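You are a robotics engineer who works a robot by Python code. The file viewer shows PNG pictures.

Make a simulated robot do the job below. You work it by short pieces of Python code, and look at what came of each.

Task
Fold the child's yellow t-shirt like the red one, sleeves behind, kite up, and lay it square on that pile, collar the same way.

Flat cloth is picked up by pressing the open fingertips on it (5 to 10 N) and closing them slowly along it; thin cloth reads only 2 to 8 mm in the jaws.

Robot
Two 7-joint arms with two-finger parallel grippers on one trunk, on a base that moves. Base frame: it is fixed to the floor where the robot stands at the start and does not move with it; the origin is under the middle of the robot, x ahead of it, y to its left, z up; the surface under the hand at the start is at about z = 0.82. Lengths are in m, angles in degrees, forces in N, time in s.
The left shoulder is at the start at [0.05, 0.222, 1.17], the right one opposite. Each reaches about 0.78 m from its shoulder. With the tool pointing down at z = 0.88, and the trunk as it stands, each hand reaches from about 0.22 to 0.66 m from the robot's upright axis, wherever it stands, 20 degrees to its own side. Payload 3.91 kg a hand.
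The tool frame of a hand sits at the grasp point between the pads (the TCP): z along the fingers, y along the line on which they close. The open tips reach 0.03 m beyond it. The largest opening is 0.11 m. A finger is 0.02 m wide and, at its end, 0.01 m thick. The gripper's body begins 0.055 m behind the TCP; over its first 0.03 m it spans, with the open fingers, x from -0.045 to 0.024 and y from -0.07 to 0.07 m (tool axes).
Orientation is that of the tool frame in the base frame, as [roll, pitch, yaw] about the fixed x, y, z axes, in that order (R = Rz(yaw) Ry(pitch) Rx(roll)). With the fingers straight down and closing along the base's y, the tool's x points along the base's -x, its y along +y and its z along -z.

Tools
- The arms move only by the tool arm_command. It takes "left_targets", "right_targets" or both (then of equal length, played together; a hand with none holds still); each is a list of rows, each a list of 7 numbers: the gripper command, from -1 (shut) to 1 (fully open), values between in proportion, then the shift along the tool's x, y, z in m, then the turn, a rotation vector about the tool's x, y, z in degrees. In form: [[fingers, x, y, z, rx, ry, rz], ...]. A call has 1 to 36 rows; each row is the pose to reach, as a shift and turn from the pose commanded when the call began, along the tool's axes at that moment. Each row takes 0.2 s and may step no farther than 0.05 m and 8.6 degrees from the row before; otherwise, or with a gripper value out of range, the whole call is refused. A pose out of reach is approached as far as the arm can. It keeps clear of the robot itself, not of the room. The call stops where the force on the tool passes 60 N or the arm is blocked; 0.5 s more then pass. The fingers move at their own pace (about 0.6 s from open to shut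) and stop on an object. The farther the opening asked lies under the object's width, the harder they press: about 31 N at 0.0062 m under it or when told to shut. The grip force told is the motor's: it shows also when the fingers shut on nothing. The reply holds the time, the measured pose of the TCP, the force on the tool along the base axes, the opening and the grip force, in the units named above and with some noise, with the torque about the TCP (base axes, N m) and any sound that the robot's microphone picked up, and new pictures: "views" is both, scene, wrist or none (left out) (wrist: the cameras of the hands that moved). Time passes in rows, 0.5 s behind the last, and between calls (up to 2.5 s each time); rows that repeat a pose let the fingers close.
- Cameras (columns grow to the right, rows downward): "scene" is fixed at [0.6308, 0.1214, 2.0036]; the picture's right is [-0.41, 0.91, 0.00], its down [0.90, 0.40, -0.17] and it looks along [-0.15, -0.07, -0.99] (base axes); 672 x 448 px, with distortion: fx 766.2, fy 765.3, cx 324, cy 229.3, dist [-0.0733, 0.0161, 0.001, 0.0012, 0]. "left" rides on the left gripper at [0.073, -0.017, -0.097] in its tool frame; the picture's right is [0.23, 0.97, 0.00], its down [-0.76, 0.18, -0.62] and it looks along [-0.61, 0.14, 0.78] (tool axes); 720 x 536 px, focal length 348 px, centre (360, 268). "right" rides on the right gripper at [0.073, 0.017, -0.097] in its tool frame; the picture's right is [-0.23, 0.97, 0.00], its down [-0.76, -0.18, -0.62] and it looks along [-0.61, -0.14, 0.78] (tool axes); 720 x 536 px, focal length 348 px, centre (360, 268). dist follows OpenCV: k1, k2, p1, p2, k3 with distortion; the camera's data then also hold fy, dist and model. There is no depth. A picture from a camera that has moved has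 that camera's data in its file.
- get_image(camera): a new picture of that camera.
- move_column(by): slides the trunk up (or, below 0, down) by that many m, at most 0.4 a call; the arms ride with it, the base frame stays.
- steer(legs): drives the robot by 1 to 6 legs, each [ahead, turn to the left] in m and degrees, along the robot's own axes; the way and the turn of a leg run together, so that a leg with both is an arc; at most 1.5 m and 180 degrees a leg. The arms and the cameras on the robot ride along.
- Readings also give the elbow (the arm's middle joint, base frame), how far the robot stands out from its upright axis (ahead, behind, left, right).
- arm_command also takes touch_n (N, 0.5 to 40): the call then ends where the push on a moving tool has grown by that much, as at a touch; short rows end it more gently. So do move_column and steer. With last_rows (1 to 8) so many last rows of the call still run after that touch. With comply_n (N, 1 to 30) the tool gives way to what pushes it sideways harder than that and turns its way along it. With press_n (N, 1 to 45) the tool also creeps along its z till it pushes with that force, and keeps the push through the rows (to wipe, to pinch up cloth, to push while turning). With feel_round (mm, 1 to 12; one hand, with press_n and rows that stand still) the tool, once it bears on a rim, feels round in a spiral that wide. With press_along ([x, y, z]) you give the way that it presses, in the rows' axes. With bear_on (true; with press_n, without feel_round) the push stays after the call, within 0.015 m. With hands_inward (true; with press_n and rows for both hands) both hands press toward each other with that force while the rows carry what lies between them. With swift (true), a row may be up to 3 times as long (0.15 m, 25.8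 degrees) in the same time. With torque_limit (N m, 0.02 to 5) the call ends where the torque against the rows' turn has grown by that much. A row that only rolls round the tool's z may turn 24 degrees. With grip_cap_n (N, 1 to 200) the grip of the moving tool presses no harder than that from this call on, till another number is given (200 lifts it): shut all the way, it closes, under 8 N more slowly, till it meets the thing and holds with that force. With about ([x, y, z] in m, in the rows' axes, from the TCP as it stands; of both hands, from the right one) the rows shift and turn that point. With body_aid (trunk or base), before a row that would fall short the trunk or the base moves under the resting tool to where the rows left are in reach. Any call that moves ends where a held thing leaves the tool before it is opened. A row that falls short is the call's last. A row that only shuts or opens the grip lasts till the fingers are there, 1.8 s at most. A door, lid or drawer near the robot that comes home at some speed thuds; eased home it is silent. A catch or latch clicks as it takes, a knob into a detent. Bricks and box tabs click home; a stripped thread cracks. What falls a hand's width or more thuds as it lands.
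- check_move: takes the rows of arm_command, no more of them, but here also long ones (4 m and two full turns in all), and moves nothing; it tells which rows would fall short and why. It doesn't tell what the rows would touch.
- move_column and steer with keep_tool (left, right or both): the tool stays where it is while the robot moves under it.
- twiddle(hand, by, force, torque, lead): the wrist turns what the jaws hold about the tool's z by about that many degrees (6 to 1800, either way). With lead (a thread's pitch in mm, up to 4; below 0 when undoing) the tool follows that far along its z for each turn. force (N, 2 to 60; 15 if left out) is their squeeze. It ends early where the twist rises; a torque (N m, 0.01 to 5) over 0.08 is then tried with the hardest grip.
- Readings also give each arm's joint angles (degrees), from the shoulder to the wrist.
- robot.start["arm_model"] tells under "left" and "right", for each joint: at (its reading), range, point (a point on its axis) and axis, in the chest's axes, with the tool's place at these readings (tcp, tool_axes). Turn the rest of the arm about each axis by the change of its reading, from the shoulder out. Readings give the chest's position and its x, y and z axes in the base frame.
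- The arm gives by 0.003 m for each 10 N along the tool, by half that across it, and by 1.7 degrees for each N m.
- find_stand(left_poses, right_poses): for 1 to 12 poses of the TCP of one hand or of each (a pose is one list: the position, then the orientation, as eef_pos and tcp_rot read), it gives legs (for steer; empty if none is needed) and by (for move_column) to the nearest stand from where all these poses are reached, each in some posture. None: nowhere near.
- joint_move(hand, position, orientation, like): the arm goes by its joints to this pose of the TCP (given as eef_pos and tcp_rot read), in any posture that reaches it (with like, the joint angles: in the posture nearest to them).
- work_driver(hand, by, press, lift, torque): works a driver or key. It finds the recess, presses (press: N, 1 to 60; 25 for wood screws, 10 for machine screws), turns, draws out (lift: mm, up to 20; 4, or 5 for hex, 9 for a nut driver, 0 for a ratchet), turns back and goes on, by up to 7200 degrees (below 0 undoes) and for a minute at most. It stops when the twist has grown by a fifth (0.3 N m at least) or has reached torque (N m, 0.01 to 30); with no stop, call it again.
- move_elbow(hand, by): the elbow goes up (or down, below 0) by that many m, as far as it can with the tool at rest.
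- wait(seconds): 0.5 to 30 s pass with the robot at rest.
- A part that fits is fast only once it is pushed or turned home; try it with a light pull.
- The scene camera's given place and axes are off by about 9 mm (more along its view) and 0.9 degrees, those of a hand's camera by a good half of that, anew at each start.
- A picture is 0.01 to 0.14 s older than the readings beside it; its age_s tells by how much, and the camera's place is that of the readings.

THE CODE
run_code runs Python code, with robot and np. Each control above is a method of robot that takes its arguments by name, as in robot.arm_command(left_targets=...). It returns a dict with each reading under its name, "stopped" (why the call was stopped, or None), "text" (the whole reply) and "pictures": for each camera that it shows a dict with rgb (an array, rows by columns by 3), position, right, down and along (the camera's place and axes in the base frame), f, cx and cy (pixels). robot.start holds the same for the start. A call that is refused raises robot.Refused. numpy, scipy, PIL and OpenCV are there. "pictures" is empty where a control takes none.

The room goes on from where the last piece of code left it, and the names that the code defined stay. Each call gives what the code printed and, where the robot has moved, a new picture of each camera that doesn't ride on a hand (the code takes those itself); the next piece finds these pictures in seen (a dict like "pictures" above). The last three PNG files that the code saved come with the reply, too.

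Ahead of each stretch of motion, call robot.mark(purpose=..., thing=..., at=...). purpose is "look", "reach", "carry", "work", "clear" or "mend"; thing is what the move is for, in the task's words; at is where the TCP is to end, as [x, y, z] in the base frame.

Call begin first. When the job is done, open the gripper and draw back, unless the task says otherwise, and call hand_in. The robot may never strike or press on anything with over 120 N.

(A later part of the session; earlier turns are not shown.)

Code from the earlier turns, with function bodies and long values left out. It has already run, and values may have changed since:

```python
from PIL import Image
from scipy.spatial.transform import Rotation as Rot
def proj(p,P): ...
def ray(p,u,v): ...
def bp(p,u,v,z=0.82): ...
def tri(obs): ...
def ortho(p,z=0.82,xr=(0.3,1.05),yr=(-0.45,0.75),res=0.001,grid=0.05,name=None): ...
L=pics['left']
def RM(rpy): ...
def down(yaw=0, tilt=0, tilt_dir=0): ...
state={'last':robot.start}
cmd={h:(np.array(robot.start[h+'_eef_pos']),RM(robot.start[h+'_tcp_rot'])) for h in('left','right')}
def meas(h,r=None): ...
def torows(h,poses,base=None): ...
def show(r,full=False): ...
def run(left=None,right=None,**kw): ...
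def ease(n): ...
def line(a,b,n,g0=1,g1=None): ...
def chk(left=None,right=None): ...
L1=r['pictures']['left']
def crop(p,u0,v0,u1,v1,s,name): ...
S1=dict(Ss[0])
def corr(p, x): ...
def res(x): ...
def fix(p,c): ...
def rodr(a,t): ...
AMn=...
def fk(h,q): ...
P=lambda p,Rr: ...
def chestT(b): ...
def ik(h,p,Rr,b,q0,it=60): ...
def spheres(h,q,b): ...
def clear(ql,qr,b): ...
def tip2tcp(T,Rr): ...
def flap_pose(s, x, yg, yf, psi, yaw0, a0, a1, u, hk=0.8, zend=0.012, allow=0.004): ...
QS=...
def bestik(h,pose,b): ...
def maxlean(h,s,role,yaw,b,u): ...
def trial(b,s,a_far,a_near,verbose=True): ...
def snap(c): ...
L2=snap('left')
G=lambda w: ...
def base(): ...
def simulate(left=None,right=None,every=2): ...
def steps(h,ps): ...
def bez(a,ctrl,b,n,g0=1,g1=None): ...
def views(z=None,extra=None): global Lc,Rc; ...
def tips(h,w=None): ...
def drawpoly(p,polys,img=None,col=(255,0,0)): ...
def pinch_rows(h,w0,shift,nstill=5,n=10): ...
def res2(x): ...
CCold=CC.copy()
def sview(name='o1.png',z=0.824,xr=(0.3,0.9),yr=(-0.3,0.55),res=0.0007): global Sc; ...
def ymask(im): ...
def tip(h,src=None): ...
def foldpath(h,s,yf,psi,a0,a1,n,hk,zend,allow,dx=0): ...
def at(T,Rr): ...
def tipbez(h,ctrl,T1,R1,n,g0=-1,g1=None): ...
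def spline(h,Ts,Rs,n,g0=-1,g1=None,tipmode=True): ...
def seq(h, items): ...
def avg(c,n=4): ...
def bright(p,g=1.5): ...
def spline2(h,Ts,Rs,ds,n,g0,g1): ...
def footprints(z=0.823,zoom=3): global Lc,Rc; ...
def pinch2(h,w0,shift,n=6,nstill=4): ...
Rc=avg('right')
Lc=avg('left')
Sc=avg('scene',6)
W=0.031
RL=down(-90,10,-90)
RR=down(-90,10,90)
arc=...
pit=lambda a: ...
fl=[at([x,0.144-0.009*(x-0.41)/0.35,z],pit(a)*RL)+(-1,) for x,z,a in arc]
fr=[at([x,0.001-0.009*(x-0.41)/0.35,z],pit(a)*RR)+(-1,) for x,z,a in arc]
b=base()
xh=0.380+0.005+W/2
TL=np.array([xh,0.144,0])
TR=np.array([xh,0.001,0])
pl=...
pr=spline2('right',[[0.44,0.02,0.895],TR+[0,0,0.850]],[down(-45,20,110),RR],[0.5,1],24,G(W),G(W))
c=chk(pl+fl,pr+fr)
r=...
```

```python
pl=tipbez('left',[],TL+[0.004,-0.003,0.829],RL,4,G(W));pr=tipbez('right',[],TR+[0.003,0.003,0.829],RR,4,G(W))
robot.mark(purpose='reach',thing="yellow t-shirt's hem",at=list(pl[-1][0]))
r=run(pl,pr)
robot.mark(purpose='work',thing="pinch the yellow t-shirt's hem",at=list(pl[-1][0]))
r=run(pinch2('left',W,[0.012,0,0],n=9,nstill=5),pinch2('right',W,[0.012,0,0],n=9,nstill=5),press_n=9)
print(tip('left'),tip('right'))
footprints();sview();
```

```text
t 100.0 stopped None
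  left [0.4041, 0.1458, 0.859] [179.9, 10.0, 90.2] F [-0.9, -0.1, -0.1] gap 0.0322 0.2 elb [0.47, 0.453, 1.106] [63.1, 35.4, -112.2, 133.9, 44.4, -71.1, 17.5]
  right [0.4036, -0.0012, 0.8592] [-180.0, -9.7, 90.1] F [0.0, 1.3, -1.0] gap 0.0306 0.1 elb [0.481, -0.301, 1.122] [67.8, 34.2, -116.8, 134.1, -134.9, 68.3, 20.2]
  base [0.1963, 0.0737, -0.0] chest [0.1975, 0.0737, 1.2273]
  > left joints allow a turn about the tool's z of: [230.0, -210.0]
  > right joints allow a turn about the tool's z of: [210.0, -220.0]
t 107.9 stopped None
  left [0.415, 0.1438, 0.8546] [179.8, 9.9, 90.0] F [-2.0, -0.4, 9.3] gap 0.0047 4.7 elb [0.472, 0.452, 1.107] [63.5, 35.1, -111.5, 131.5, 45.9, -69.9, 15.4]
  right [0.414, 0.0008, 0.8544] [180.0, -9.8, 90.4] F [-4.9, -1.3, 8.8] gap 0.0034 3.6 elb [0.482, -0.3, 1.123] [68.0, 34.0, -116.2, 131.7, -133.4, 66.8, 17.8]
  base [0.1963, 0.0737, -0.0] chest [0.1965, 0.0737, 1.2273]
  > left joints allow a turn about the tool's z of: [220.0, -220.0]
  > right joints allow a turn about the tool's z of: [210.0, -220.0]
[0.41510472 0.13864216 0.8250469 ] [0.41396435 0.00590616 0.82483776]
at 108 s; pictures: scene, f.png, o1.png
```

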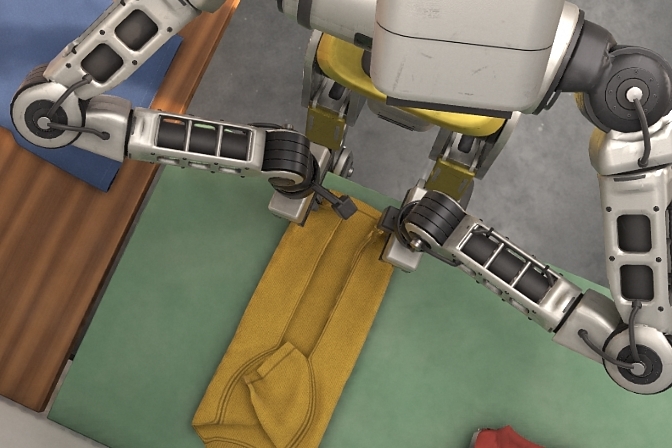

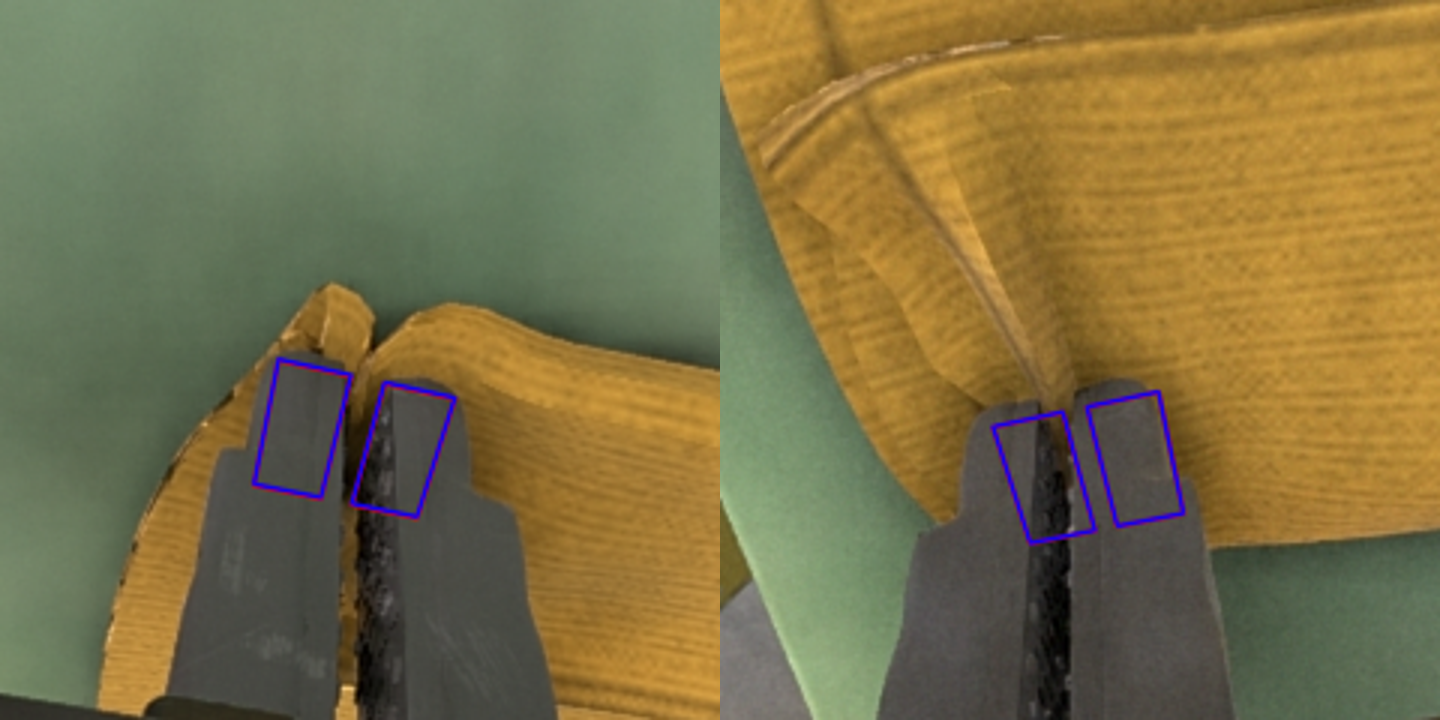

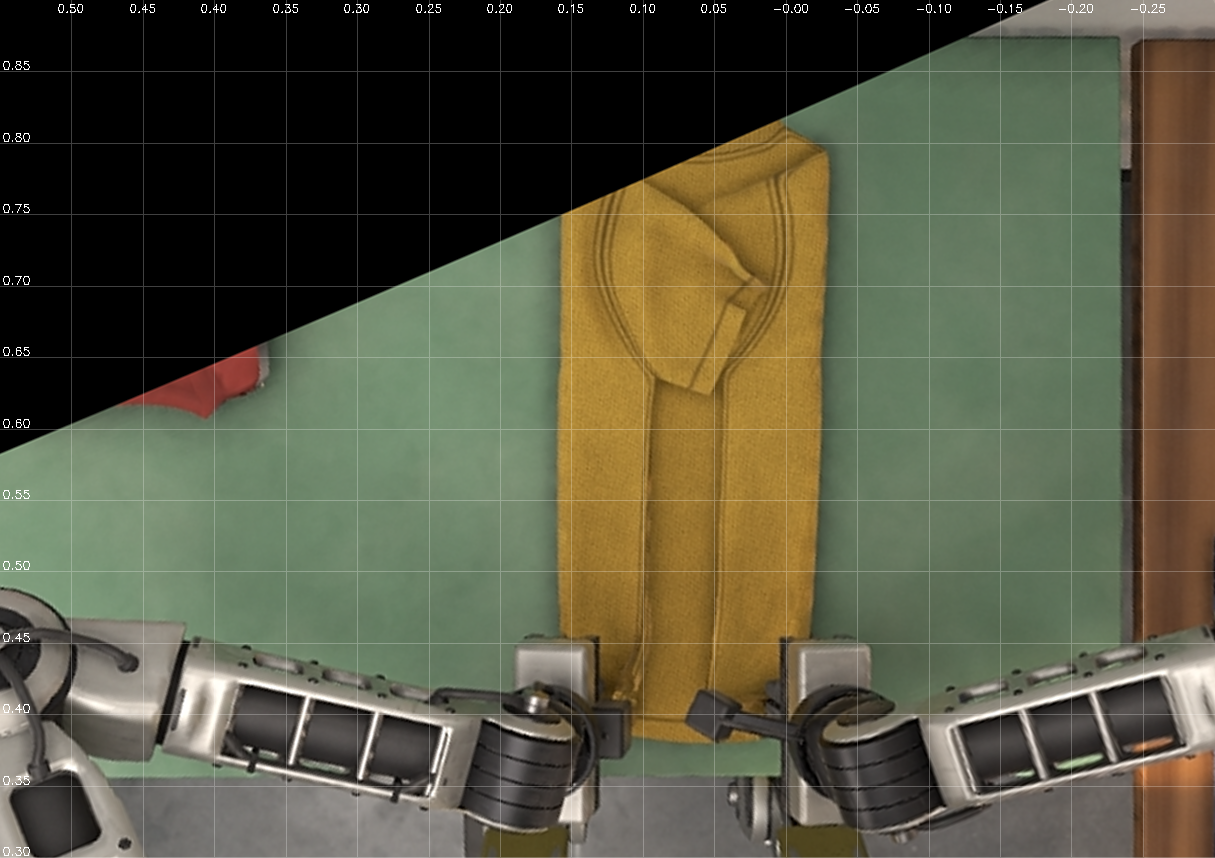

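```python
arc=[(0.452,0.882,0),(0.52,0.945,0),(0.60,0.970,3),(0.675,0.932,7),(0.738,0.866,9)]
ds=[0.17,0.39,0.58,0.78,1]
yl,yr=tip('left')[1],tip('right')[1]
pl=spline2('left',[[x,yl-0.009*d,z] for (x,z,a),d in zip(arc,ds)],[pit(a)*RL for x,z,a in arc],ds,24,-1,-1)
pr=spline2('right',[[x,yr-0.009*d,z] for (x,z,a),d in zip(arc,ds)],[pit(a)*RR for x,z,a in arc],ds,24,-1,-1)
print(steps('left',pl),steps('right',pr));simulate(pl,pr);c=chk(pl,pr)
if 'every row is in reach' in c['text']:
    robot.mark(purpose='work',thing="fold the yellow t-shirt in half",at=list(pl[-1][0]))
    r=run(pl,pr);views();sview()
```

```text
(np.float64(0.0241), np.float64(1.01)) (np.float64(0.0241), np.float64(1.01))
ik err [0. 0.] min clear 0.037 at 0 wall 0.04 [ 75.   8. -92.  42.  97. -78. -56.] [ 77.  11. -97.  45. -79.  76. -57.]
every row is in reach
t 113.2 stopped None
  left [0.7442, 0.136, 0.8905] [-170.7, 10.0, 91.9] F [-1.0, 0.0, -0.3] gap 0.0044 3.8 elb [0.534, 0.314, 1.146] [74.4, 7.3, -91.1, 41.3, 95.8, -78.3, -56.8]
  right [0.7442, -0.0104, 0.8913] [-171.0, -9.9, 88.2] F [-1.3, 0.0, -0.4] gap 0.0023 31.0 elb [0.534, -0.186, 1.154] [76.3, 11.1, -95.9, 44.9, -79.9, 76.3, -57.5]
  base [0.1963, 0.0737, -0.0] chest [0.1975, 0.0737, 1.2263]
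  > left joints allow a turn about the tool's z of: [110.0, -230.0]
  > right joints allow a turn about the tool's z of: [230.0, -110.0]
at 113 s; pictures: scene, w.png, o1.png
```

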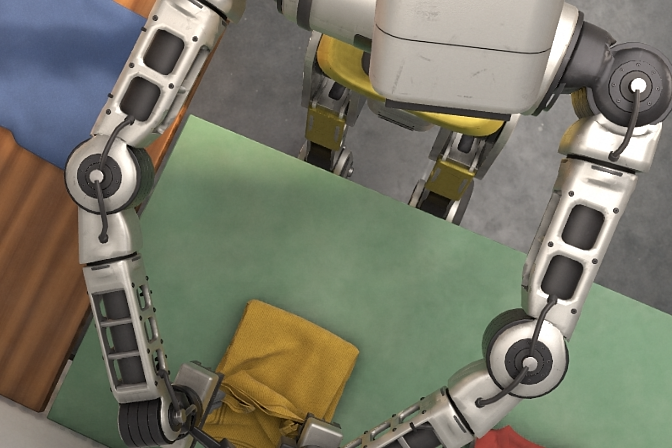

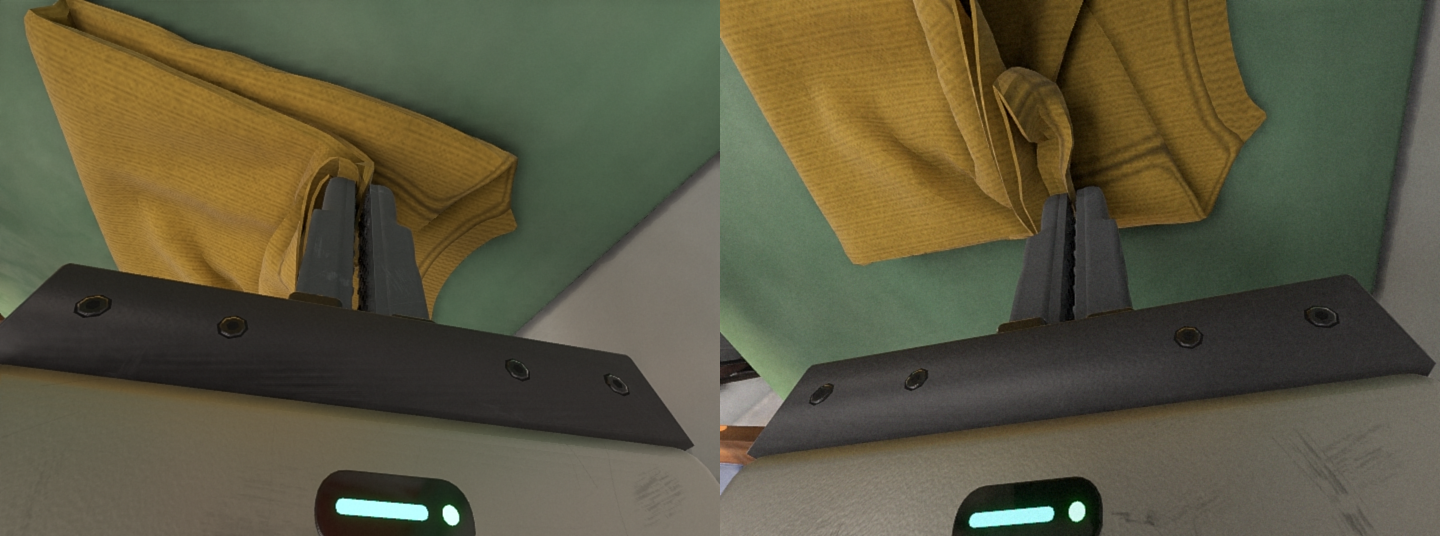

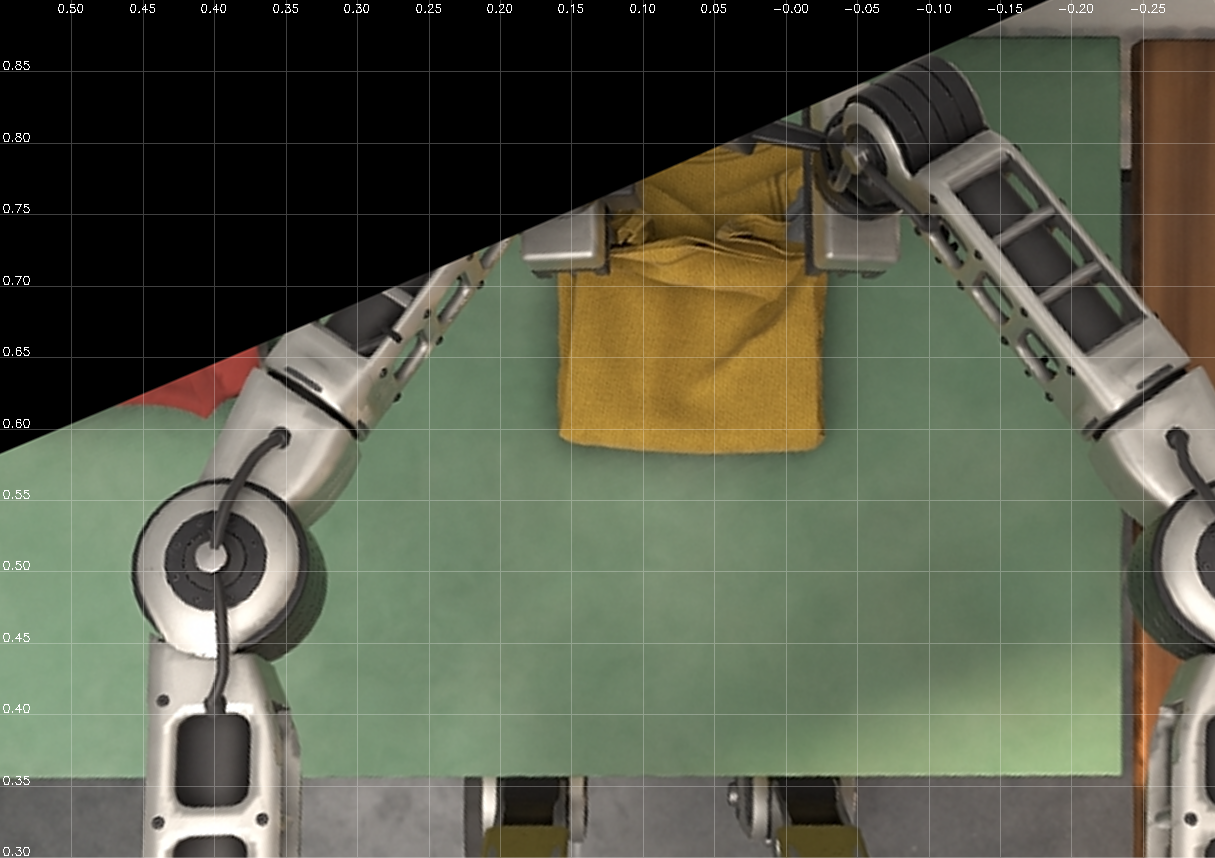

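```python
items=[(0.006,-0.003,9,0),(0.013,-0.006,9,0),(0.018,-0.008,8,0.009),(0.025,-0.009,6,0.013),(0.034,-0.010,3,0.017),(0.044,-0.010,-1,0.021),(0.054,-0.008,-5,0.025),(0.063,0.0,-9,0.028),(0.066,0.02,-11,0.028),(0.06,0.045,-12,0.028),(0.048,0.068,-12,0.028),(0.038,0.08,-12,0.028)]
pl=seq('left',[([dx,0.0 if dz<0.01 else dz*0.3,dz],pit(a)*RL,w) for dx,dz,a,w in items])
pr=seq('right',[([dx,0.0 if dz<0.01 else -dz*0.3,dz],pit(a)*RR,w) for dx,dz,a,w in items])
print(steps('left',pl),steps('right',pr));simulate(pl,pr);c=chk(pl,pr)
if 'every row is in reach' in c['text']:
    robot.mark(purpose='clear',thing="yellow t-shirt's hem",at=list(pl[-1][0]))
    r=run(pl,pr);views();sview()
```

```text
(np.float64(0.0268), np.float64(4.0)) (np.float64(0.0268), np.float64(4.0))
ik err [0. 0.] min clear 0.038 at 3 wall 0.012 [ 84.  23. -94.  71.  85. -67. -42.] [ 87.  26. -99.  73. -91.  64. -43.]
every row is in reach
t 116.1 stopped None
  left [0.7712, 0.1606, 0.9699] [167.8, 9.7, 88.1] F [0.3, -0.2, -0.8] gap 0.0278 0.1 elb [0.528, 0.393, 1.196] [84.1, 22.8, -94.7, 70.7, 84.7, -66.3, -41.8]
  right [0.7717, -0.0348, 0.9707] [167.8, -9.7, 92.0] F [-0.2, -0.4, -3.0] gap 0.0286 0.1 elb [0.524, -0.259, 1.212] [87.9, 25.5, -100.9, 72.1, -90.1, 62.7, -43.7]
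  base [0.1962, 0.0737, -0.0] chest [0.1976, 0.0738, 1.2261]
  > left joints allow a turn about the tool's z of: [130.0, -210.0]
  > right joints allow a turn about the tool's z of: [210.0, -120.0]
at 116 s; pictures: scene, w.png, o1.png
```

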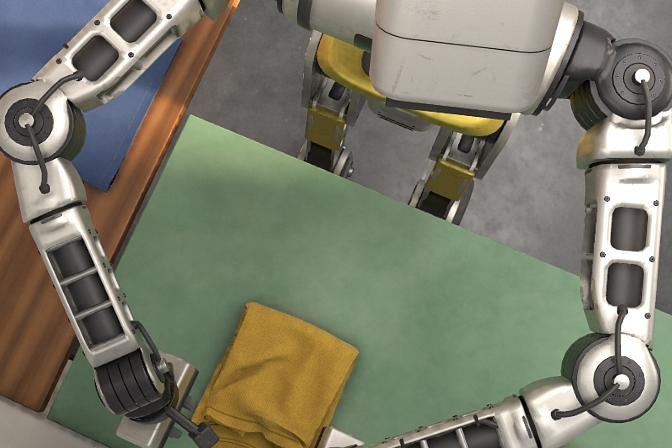

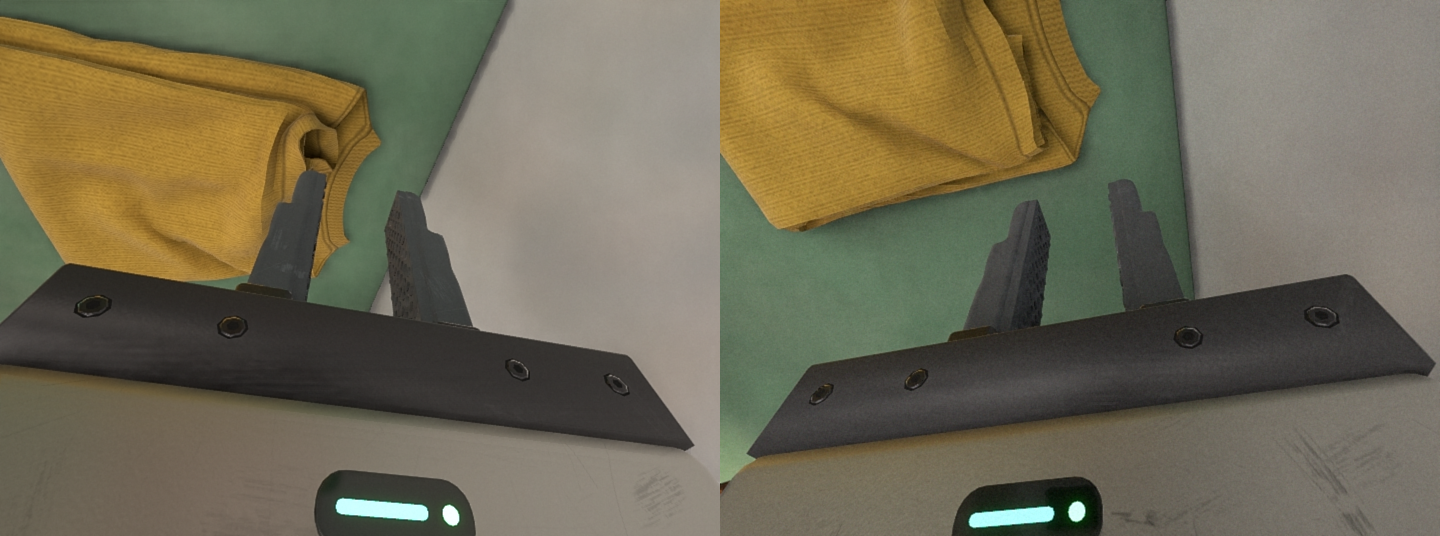

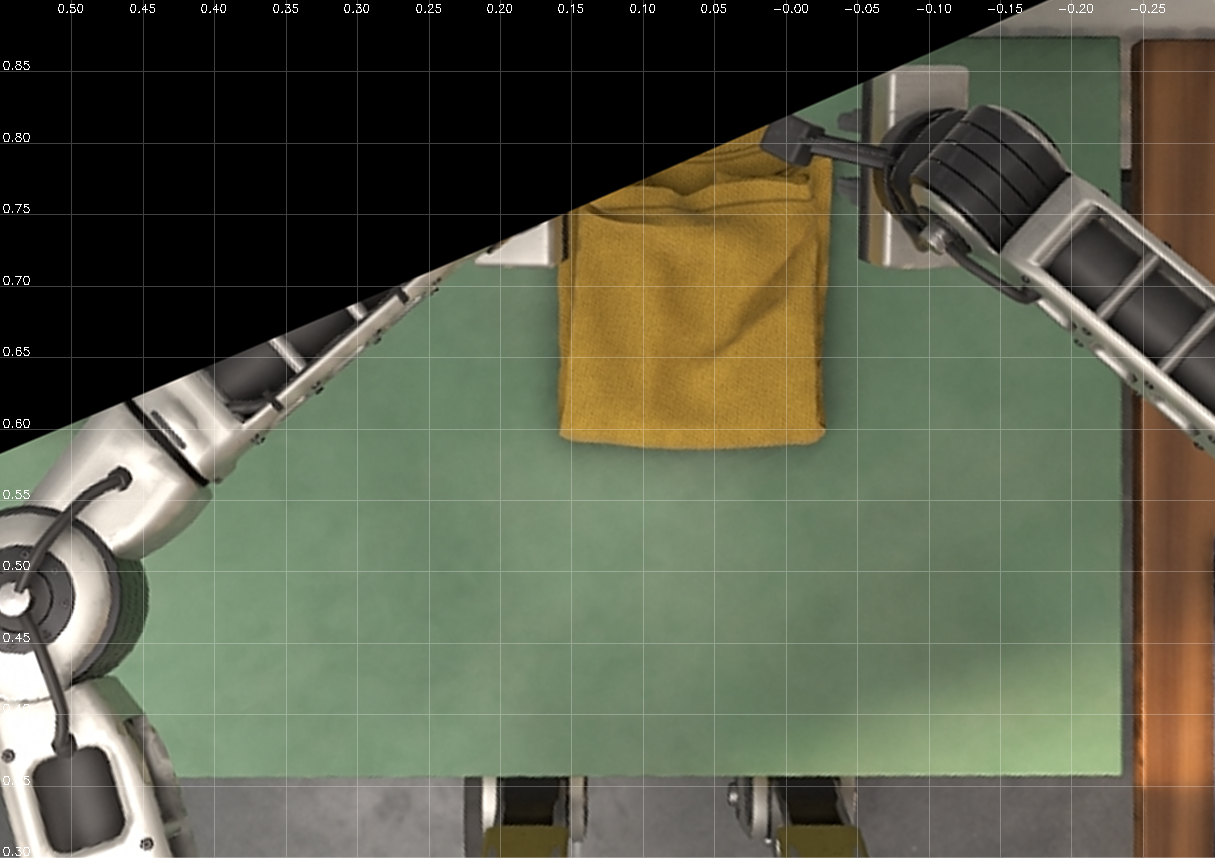

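```python
Rc=avg('right');Lc=avg('left');Sc=avg('scene',6)
crop(bright(Lc),0,0,400,300,3,'c1.png')
crop(bright(Rc),0,0,400,260,3,'c2.png')
crop(bright(Sc,1.3),180,290,380,448,6,'c3.png')
```

```text
at 116 s; pictures: c1.png, c2.png, c3.png
```

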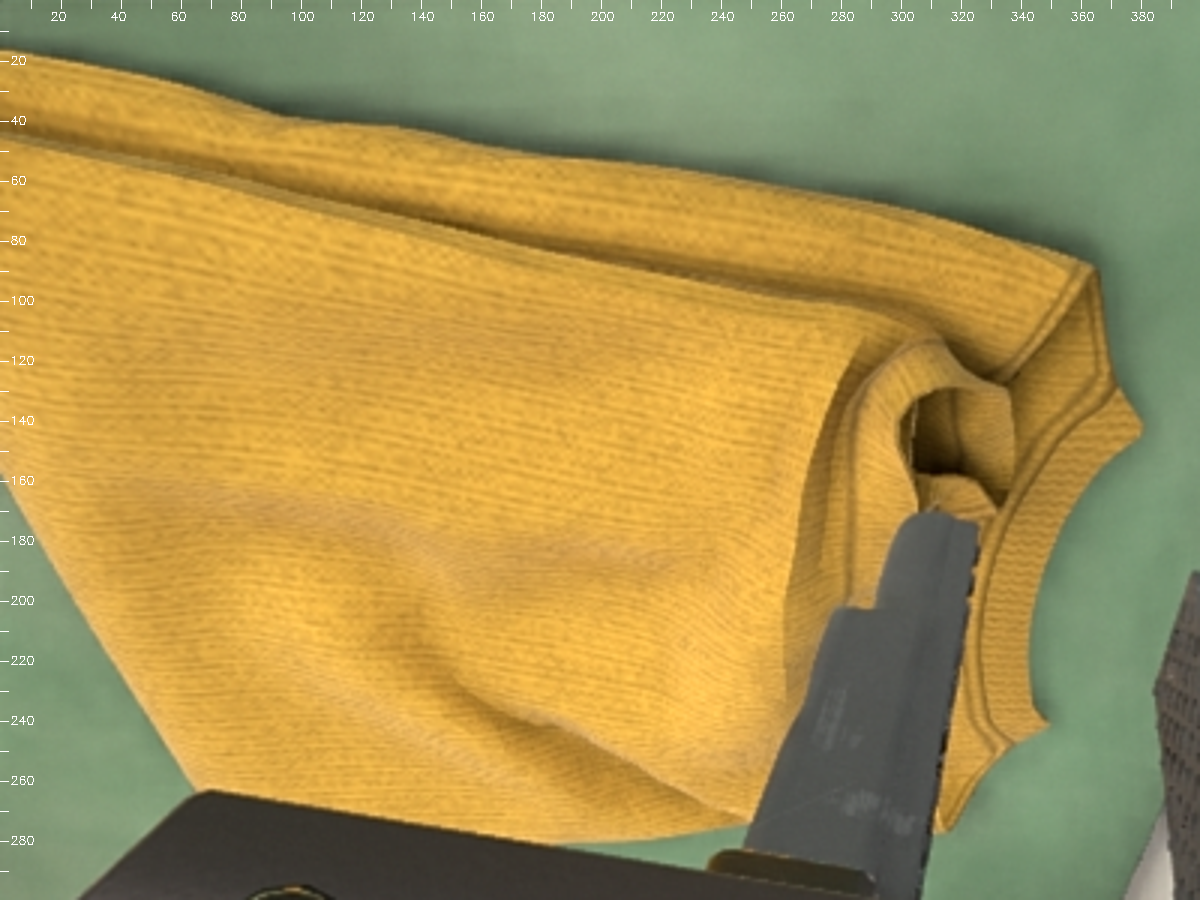

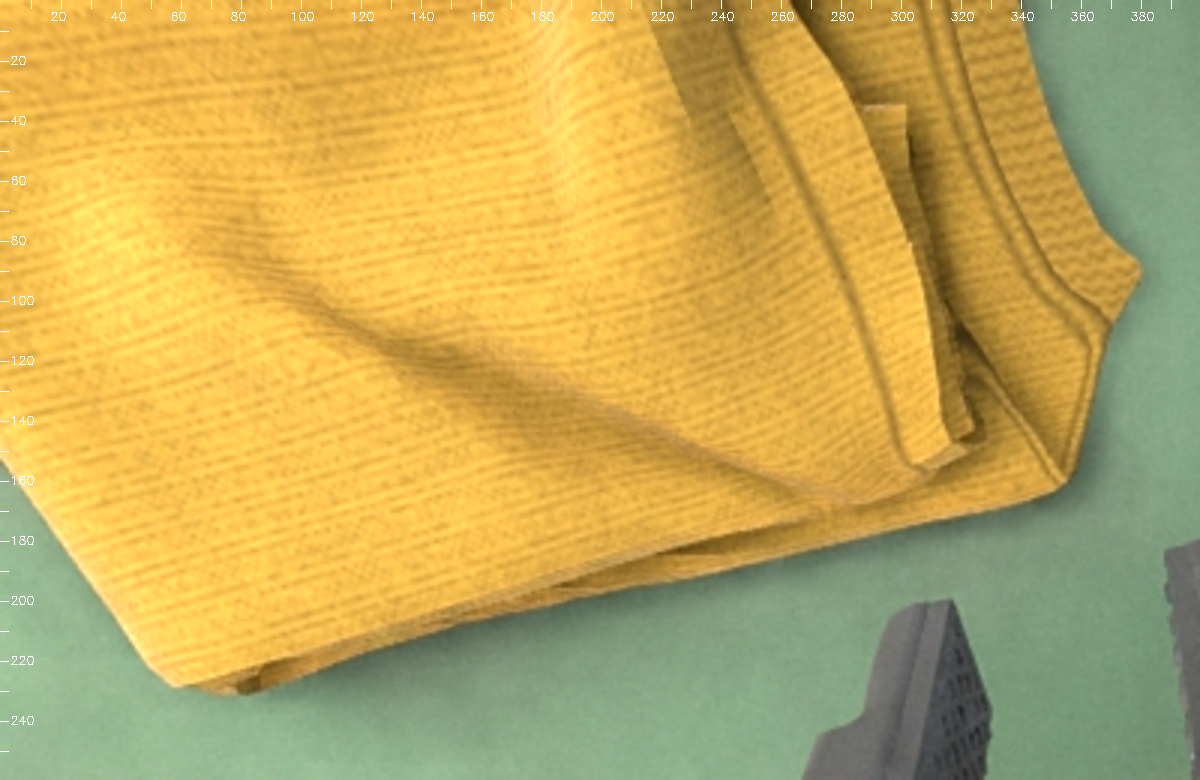

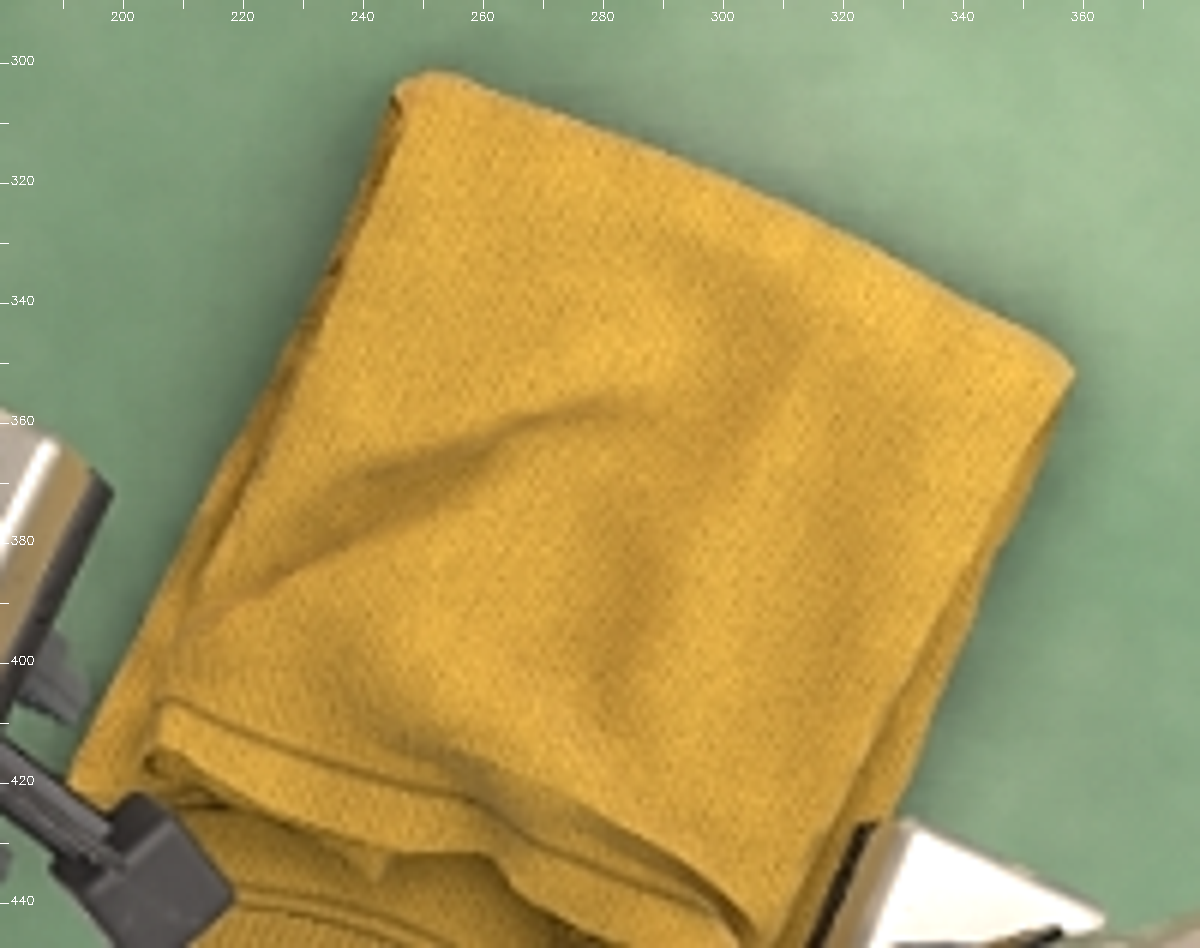

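```python
L1f=fix(L1,'l');Lf=fix(L,'l')
def unfix(q,x):
    M2=np.stack([q['right'],q['down'],q['along']],1);M=M2@Rot.from_rotvec(x[:3]).as_matrix().T
    p=dict(q);p['right'],p['down'],p['along']=M.T;p['position']=q['position']-M@x[3:6];return p
L2f=fix(unfix(L2,CCold[1]),'l')
print('farL',tri([(L1f,413,227),(L2f,719-310,535-454)]))
print('farR',tri([(L1f,300,207),(L2f,719-481,535-493)]))
print('tipR',tri([(L1f,344.5,48),(Lf,459.5,284)]),'shR',tri([(L1f,301.5,70),(Lf,424.5,298)]))
for n,(u,v) in dict(tipR=(344.5,48),tipL=(443,72),shR=(301.5,70),shL=(468,107),farR=(299,205),farL=(415,226),farmid=(355,221),sideR=(300,140),sideL=(440,167)).items(): print(n,np.round(bp(L1f,u,v,0.851),4))
print('table far edge',bp(Rc,444,10,0.822),bp(Rc,470,290,0.822),bp(Lc,505,0,0.822),bp(L2f,719-237,535-400,0.822),bp(L2f,719-600,535-500,0.822))
print('foldR corner',tri([(Rc,57,228),(Sc,248,303)]))
crop(bright(L2f),200,0,500,160,4,'c1.png')
def feas(b,tilt=15):
    o=[]
    for T,a in(((0.60,0.066,0.825),0),((0.62,0.066,1.08),-10),((0.57,0.45,1.07),0),((0.815,0.458,0.875),-tilt)):
        for h,s,R0 in(('left',1,RL),('right',-1,RR)):
            q,e=ik(h,*at([T[0],T[1]+s*0.07,T[2]],pit(a)*R0),b,[80,20,-95,90,80,-80,0] if h=='left' else [80,20,-95,90,-100,80,0],80)
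            lim=AMn[h]['lim'];m=min((q-lim[:,0]).min(),(lim[:,1]-q).min(),q[3]-20)
            o.append(round(m) if e<0.002 else -round(e*1000))
    return o
for b in([0.22,0.26,0,1.2],[0.22,0.3,0,1.2],[0.22,0.33,0,1.2],[0.2,0.22,10,1.2],[0.2,0.26,10,1.2],[0.2,0.18,18,1.2],[0.22,0.36,-10,1.2],[0.196,0.074,0,1.226]):
    print(b,feas(b))
```

```text
farL (array([0.81751451, 0.5434759 , 0.85410077]), [array([-0.2,  0. ]), array([ 0.3, -0. ])])
farR (array([0.82228689, 0.37507909, 0.85614141]), [array([-0.7,  0.2]), array([ 1. , -0.3])])
tipR (array([0.60809409, 0.39959201, 0.84856376]), [array([ 0. , -0.1]), array([-0.,  0.])]) shR (array([0.63589342, 0.36117976, 0.85523772]), [array([-0.2,  0.2]), array([ 0.2, -0.2])])
tipR [0.6072 0.3996 0.851 ]
tipL [0.6046 0.4993 0.851 ]
shR [0.6376 0.3608 0.851 ]
shL [0.6312 0.5393 0.851 ]
farR [0.8231 0.3739 0.851 ]
farL [0.8175 0.5471 0.851 ]
farmid [0.8322 0.4583 0.851 ]
sideR [0.7178 0.3662 0.851 ]
sideL [0.7102 0.5411 0.851 ]
table far edge [0.87020494 0.04715235 0.822     ] [ 0.86978989 -0.16970451  0.822     ] [0.87155185 0.21802654 0.822     ] [0.87009842 0.65701773 0.822     ] [0.86168819 0.24170098 0.822     ]
foldR corner (array([ 0.59597448, -0.01895074,  0.84726506]), [array([2.7, 4.1]), array([1.8, 0.7])])
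[0.22, 0.26, 0, 1.2] [21, 36, 22, 25, 19, 23, 47, -71]
[0.22, 0.3, 0, 1.2] [13, 38, 14, 24, 21, 24, 49, 11]
[0.22, 0.33, 0, 1.2] [6, 41, 8, 23, 20, 24, 50, 19]
[0.2, 0.22, 10, 1.2] [15, 30, 17, 21, 19, 24, 13, -28]
[0.2, 0.26, 10, 1.2] [7, 32, 9, 23, 20, 24, 19, 15]
[0.2, 0.18, 18, 1.2] [12, 24, 15, 14, 18, 24, -22, -4]
[0.22, 0.36, -10, 1.2] [13, 50, 15, 24, 12, 24, 53, 2]
[0.196, 0.074, 0, 1.226] [47, 46, 29, 29, 16, -176, -9, -320]
at 116 s; pictures: c1.png
```

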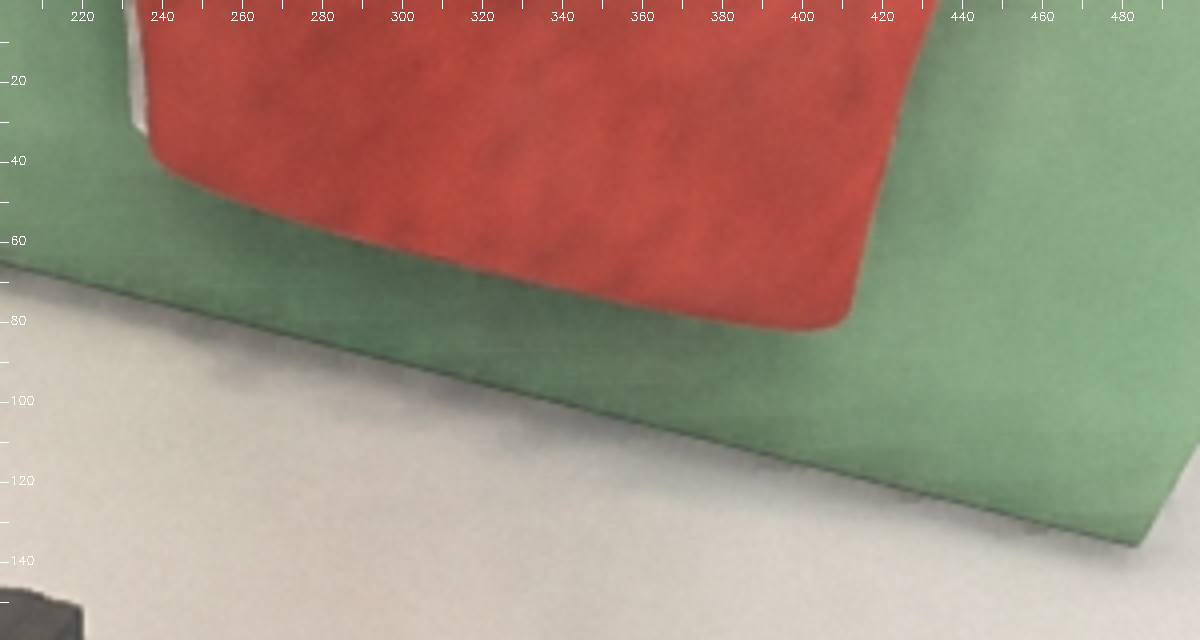

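```python
print(feas([0.22,0.315,0,1.226]),feas([0.22,0.315,0,1.226],25))
pl=tipbez('left',[],[0.60,0.075,0.945],RL,8,G(0.028));pr=tipbez('right',[],[0.60,-0.085,0.945],RR,8,G(0.028))
simulate(pl,pr);c=chk(pl,pr)
if 'every row is in reach' in c['text']:
    robot.mark(purpose='reach',thing="folded yellow t-shirt's crease",at=[0.60,0.136,0.97])
    r=run(pl,pr);views();Lp,Rp=Lc,Rc
    r=robot.steer(legs=[[-0.377,-90],[0,90],[0.262,0]]);state['last']=r;show(r);print(r['stands out'])
    for h in cmd: cmd[h]=meas(h)
    sview()
```

```text
[9, 42, 12, 28, 19, 27, 47, 14] [9, 42, 12, 28, 19, 27, 51, 20]
ik err [0. 0.] min clear 0.064 at 7 wall 0.056 [ 85.  22. -96. 101.  86. -73. -11.] [  91.   50. -105.  112.  -89.   68.  -29.]
every row is in reach
t 118.1 stopped None
  left [0.602, 0.0807, 0.9703] [-179.9, 9.9, 90.2] F [0.0, -0.4, -0.8] gap 0.0278 0.0 elb [0.529, 0.39, 1.198] [84.5, 22.2, -96.7, 100.6, 85.3, -72.7, -11.1]
  right [0.6013, -0.0925, 0.9706] [180.0, -10.1, 89.7] F [-2.6, -0.5, -1.9] gap 0.0286 0.0 elb [0.453, -0.365, 1.223] [90.2, 50.2, -103.9, 111.9, -90.1, 68.3, -28.9]
  base [0.1963, 0.0737, -0.0] chest [0.1975, 0.0736, 1.2274]
  > left joints allow a turn about the tool's z of: [160.0, -180.0]
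  > right joints allow a turn about the tool's z of: [200.0, -140.0]
t 127.5 stopped None
  left [0.6256, 0.3306, 0.9696] [-179.7, 9.9, 91.1] F [-0.8, 0.1, -0.4] gap 0.0278 0.1 elb [0.547, 0.638, 1.198] [84.4, 22.2, -96.6, 100.6, 85.4, -72.8, -11.2]
  right [0.6276, 0.1575, 0.9694] [-179.7, -10.0, 90.6] F [-1.4, 0.4, -2.2] gap 0.0286 0.1 elb [0.483, -0.117, 1.223] [90.0, 50.0, -103.8, 111.8, -90.1, 68.4, -29.0]
  base [0.2193, 0.3162, 0.9] chest [0.2219, 0.3168, 1.2274]
  > cut short: leg 1
[0.46, 0.29, 0.37, 0.5]
at 127 s; pictures: scene, w.png, o1.png
```

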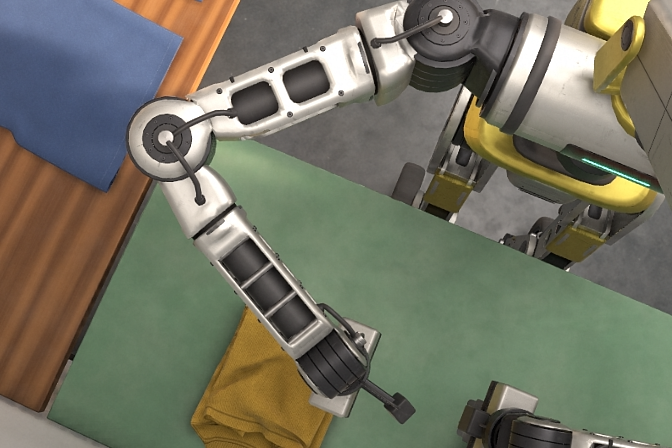

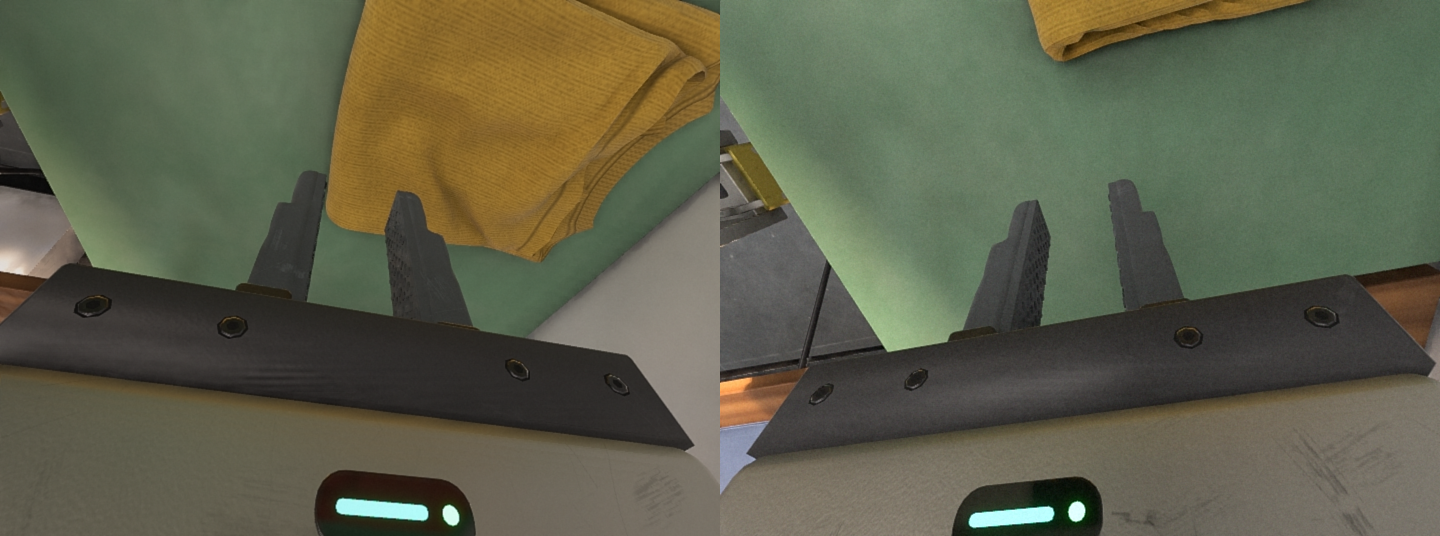

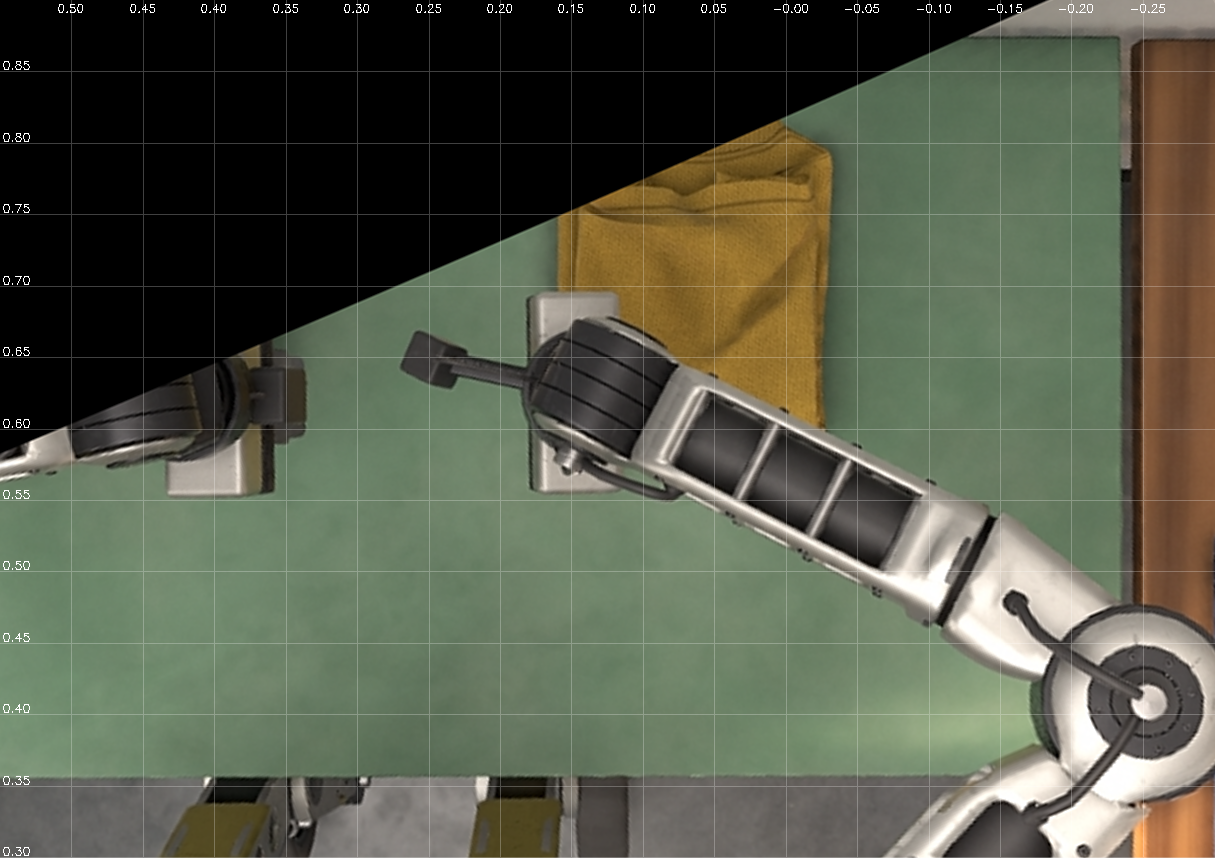

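```python
print(r['text'])
Rc=avg('right');Lc=avg('left');Sc=avg('scene',6)
Image.fromarray(np.hstack([Lc['rgb'],Rc['rgb']])).save('w.png')
Image.fromarray(np.hstack([S1['rgb'],Sc['rgb']])).save('c2.png')
crop(bright(Rp),290,0,450,80,8,'c1.png')
```

```text
time: 127.5
left_eef_pos: [0.6256, 0.3306, 0.9696]
left_tcp_rot: [-179.7, 9.9, 91.1]
left_ft_force: [-0.8, 0.1, -0.4]
left_ft_torque: [-0.04, -0.21, 0.0]
left_finger_gap: 0.0278
left_gripper_force: 0.1
left_joint angles: [84.4, 22.2, -96.6, 100.6, 85.4, -72.8, -11.2]
left_elbow: [0.547, 0.638, 1.198]
right_eef_pos: [0.6276, 0.1575, 0.9694]
right_tcp_rot: [-179.7, -10.0, 90.6]
right_ft_force: [-1.4, 0.4, -2.2]
right_ft_torque: [-0.04, -0.1, 0.18]
right_finger_gap: 0.0286
right_gripper_force: 0.1
right_joint angles: [90.0, 50.0, -103.8, 111.8, -90.1, 68.4, -29.0]
right_elbow: [0.483, -0.117, 1.223]
trunk travel left (down, up): [-0.469, 0.013]
robot x, y, heading: [0.2193, 0.3162, 0.9]
stands out: [0.46, 0.29, 0.37, 0.5]
chest position: [0.2219, 0.3168, 1.2274]
chest axes: [[0.9999, 0.0155, -0.0019], [-0.0155, 0.9999, 0.0], [0.0019, 0.0, 1.0]]
cut short: leg 1
at 127 s; pictures: w.png, c2.png, c1.png
```

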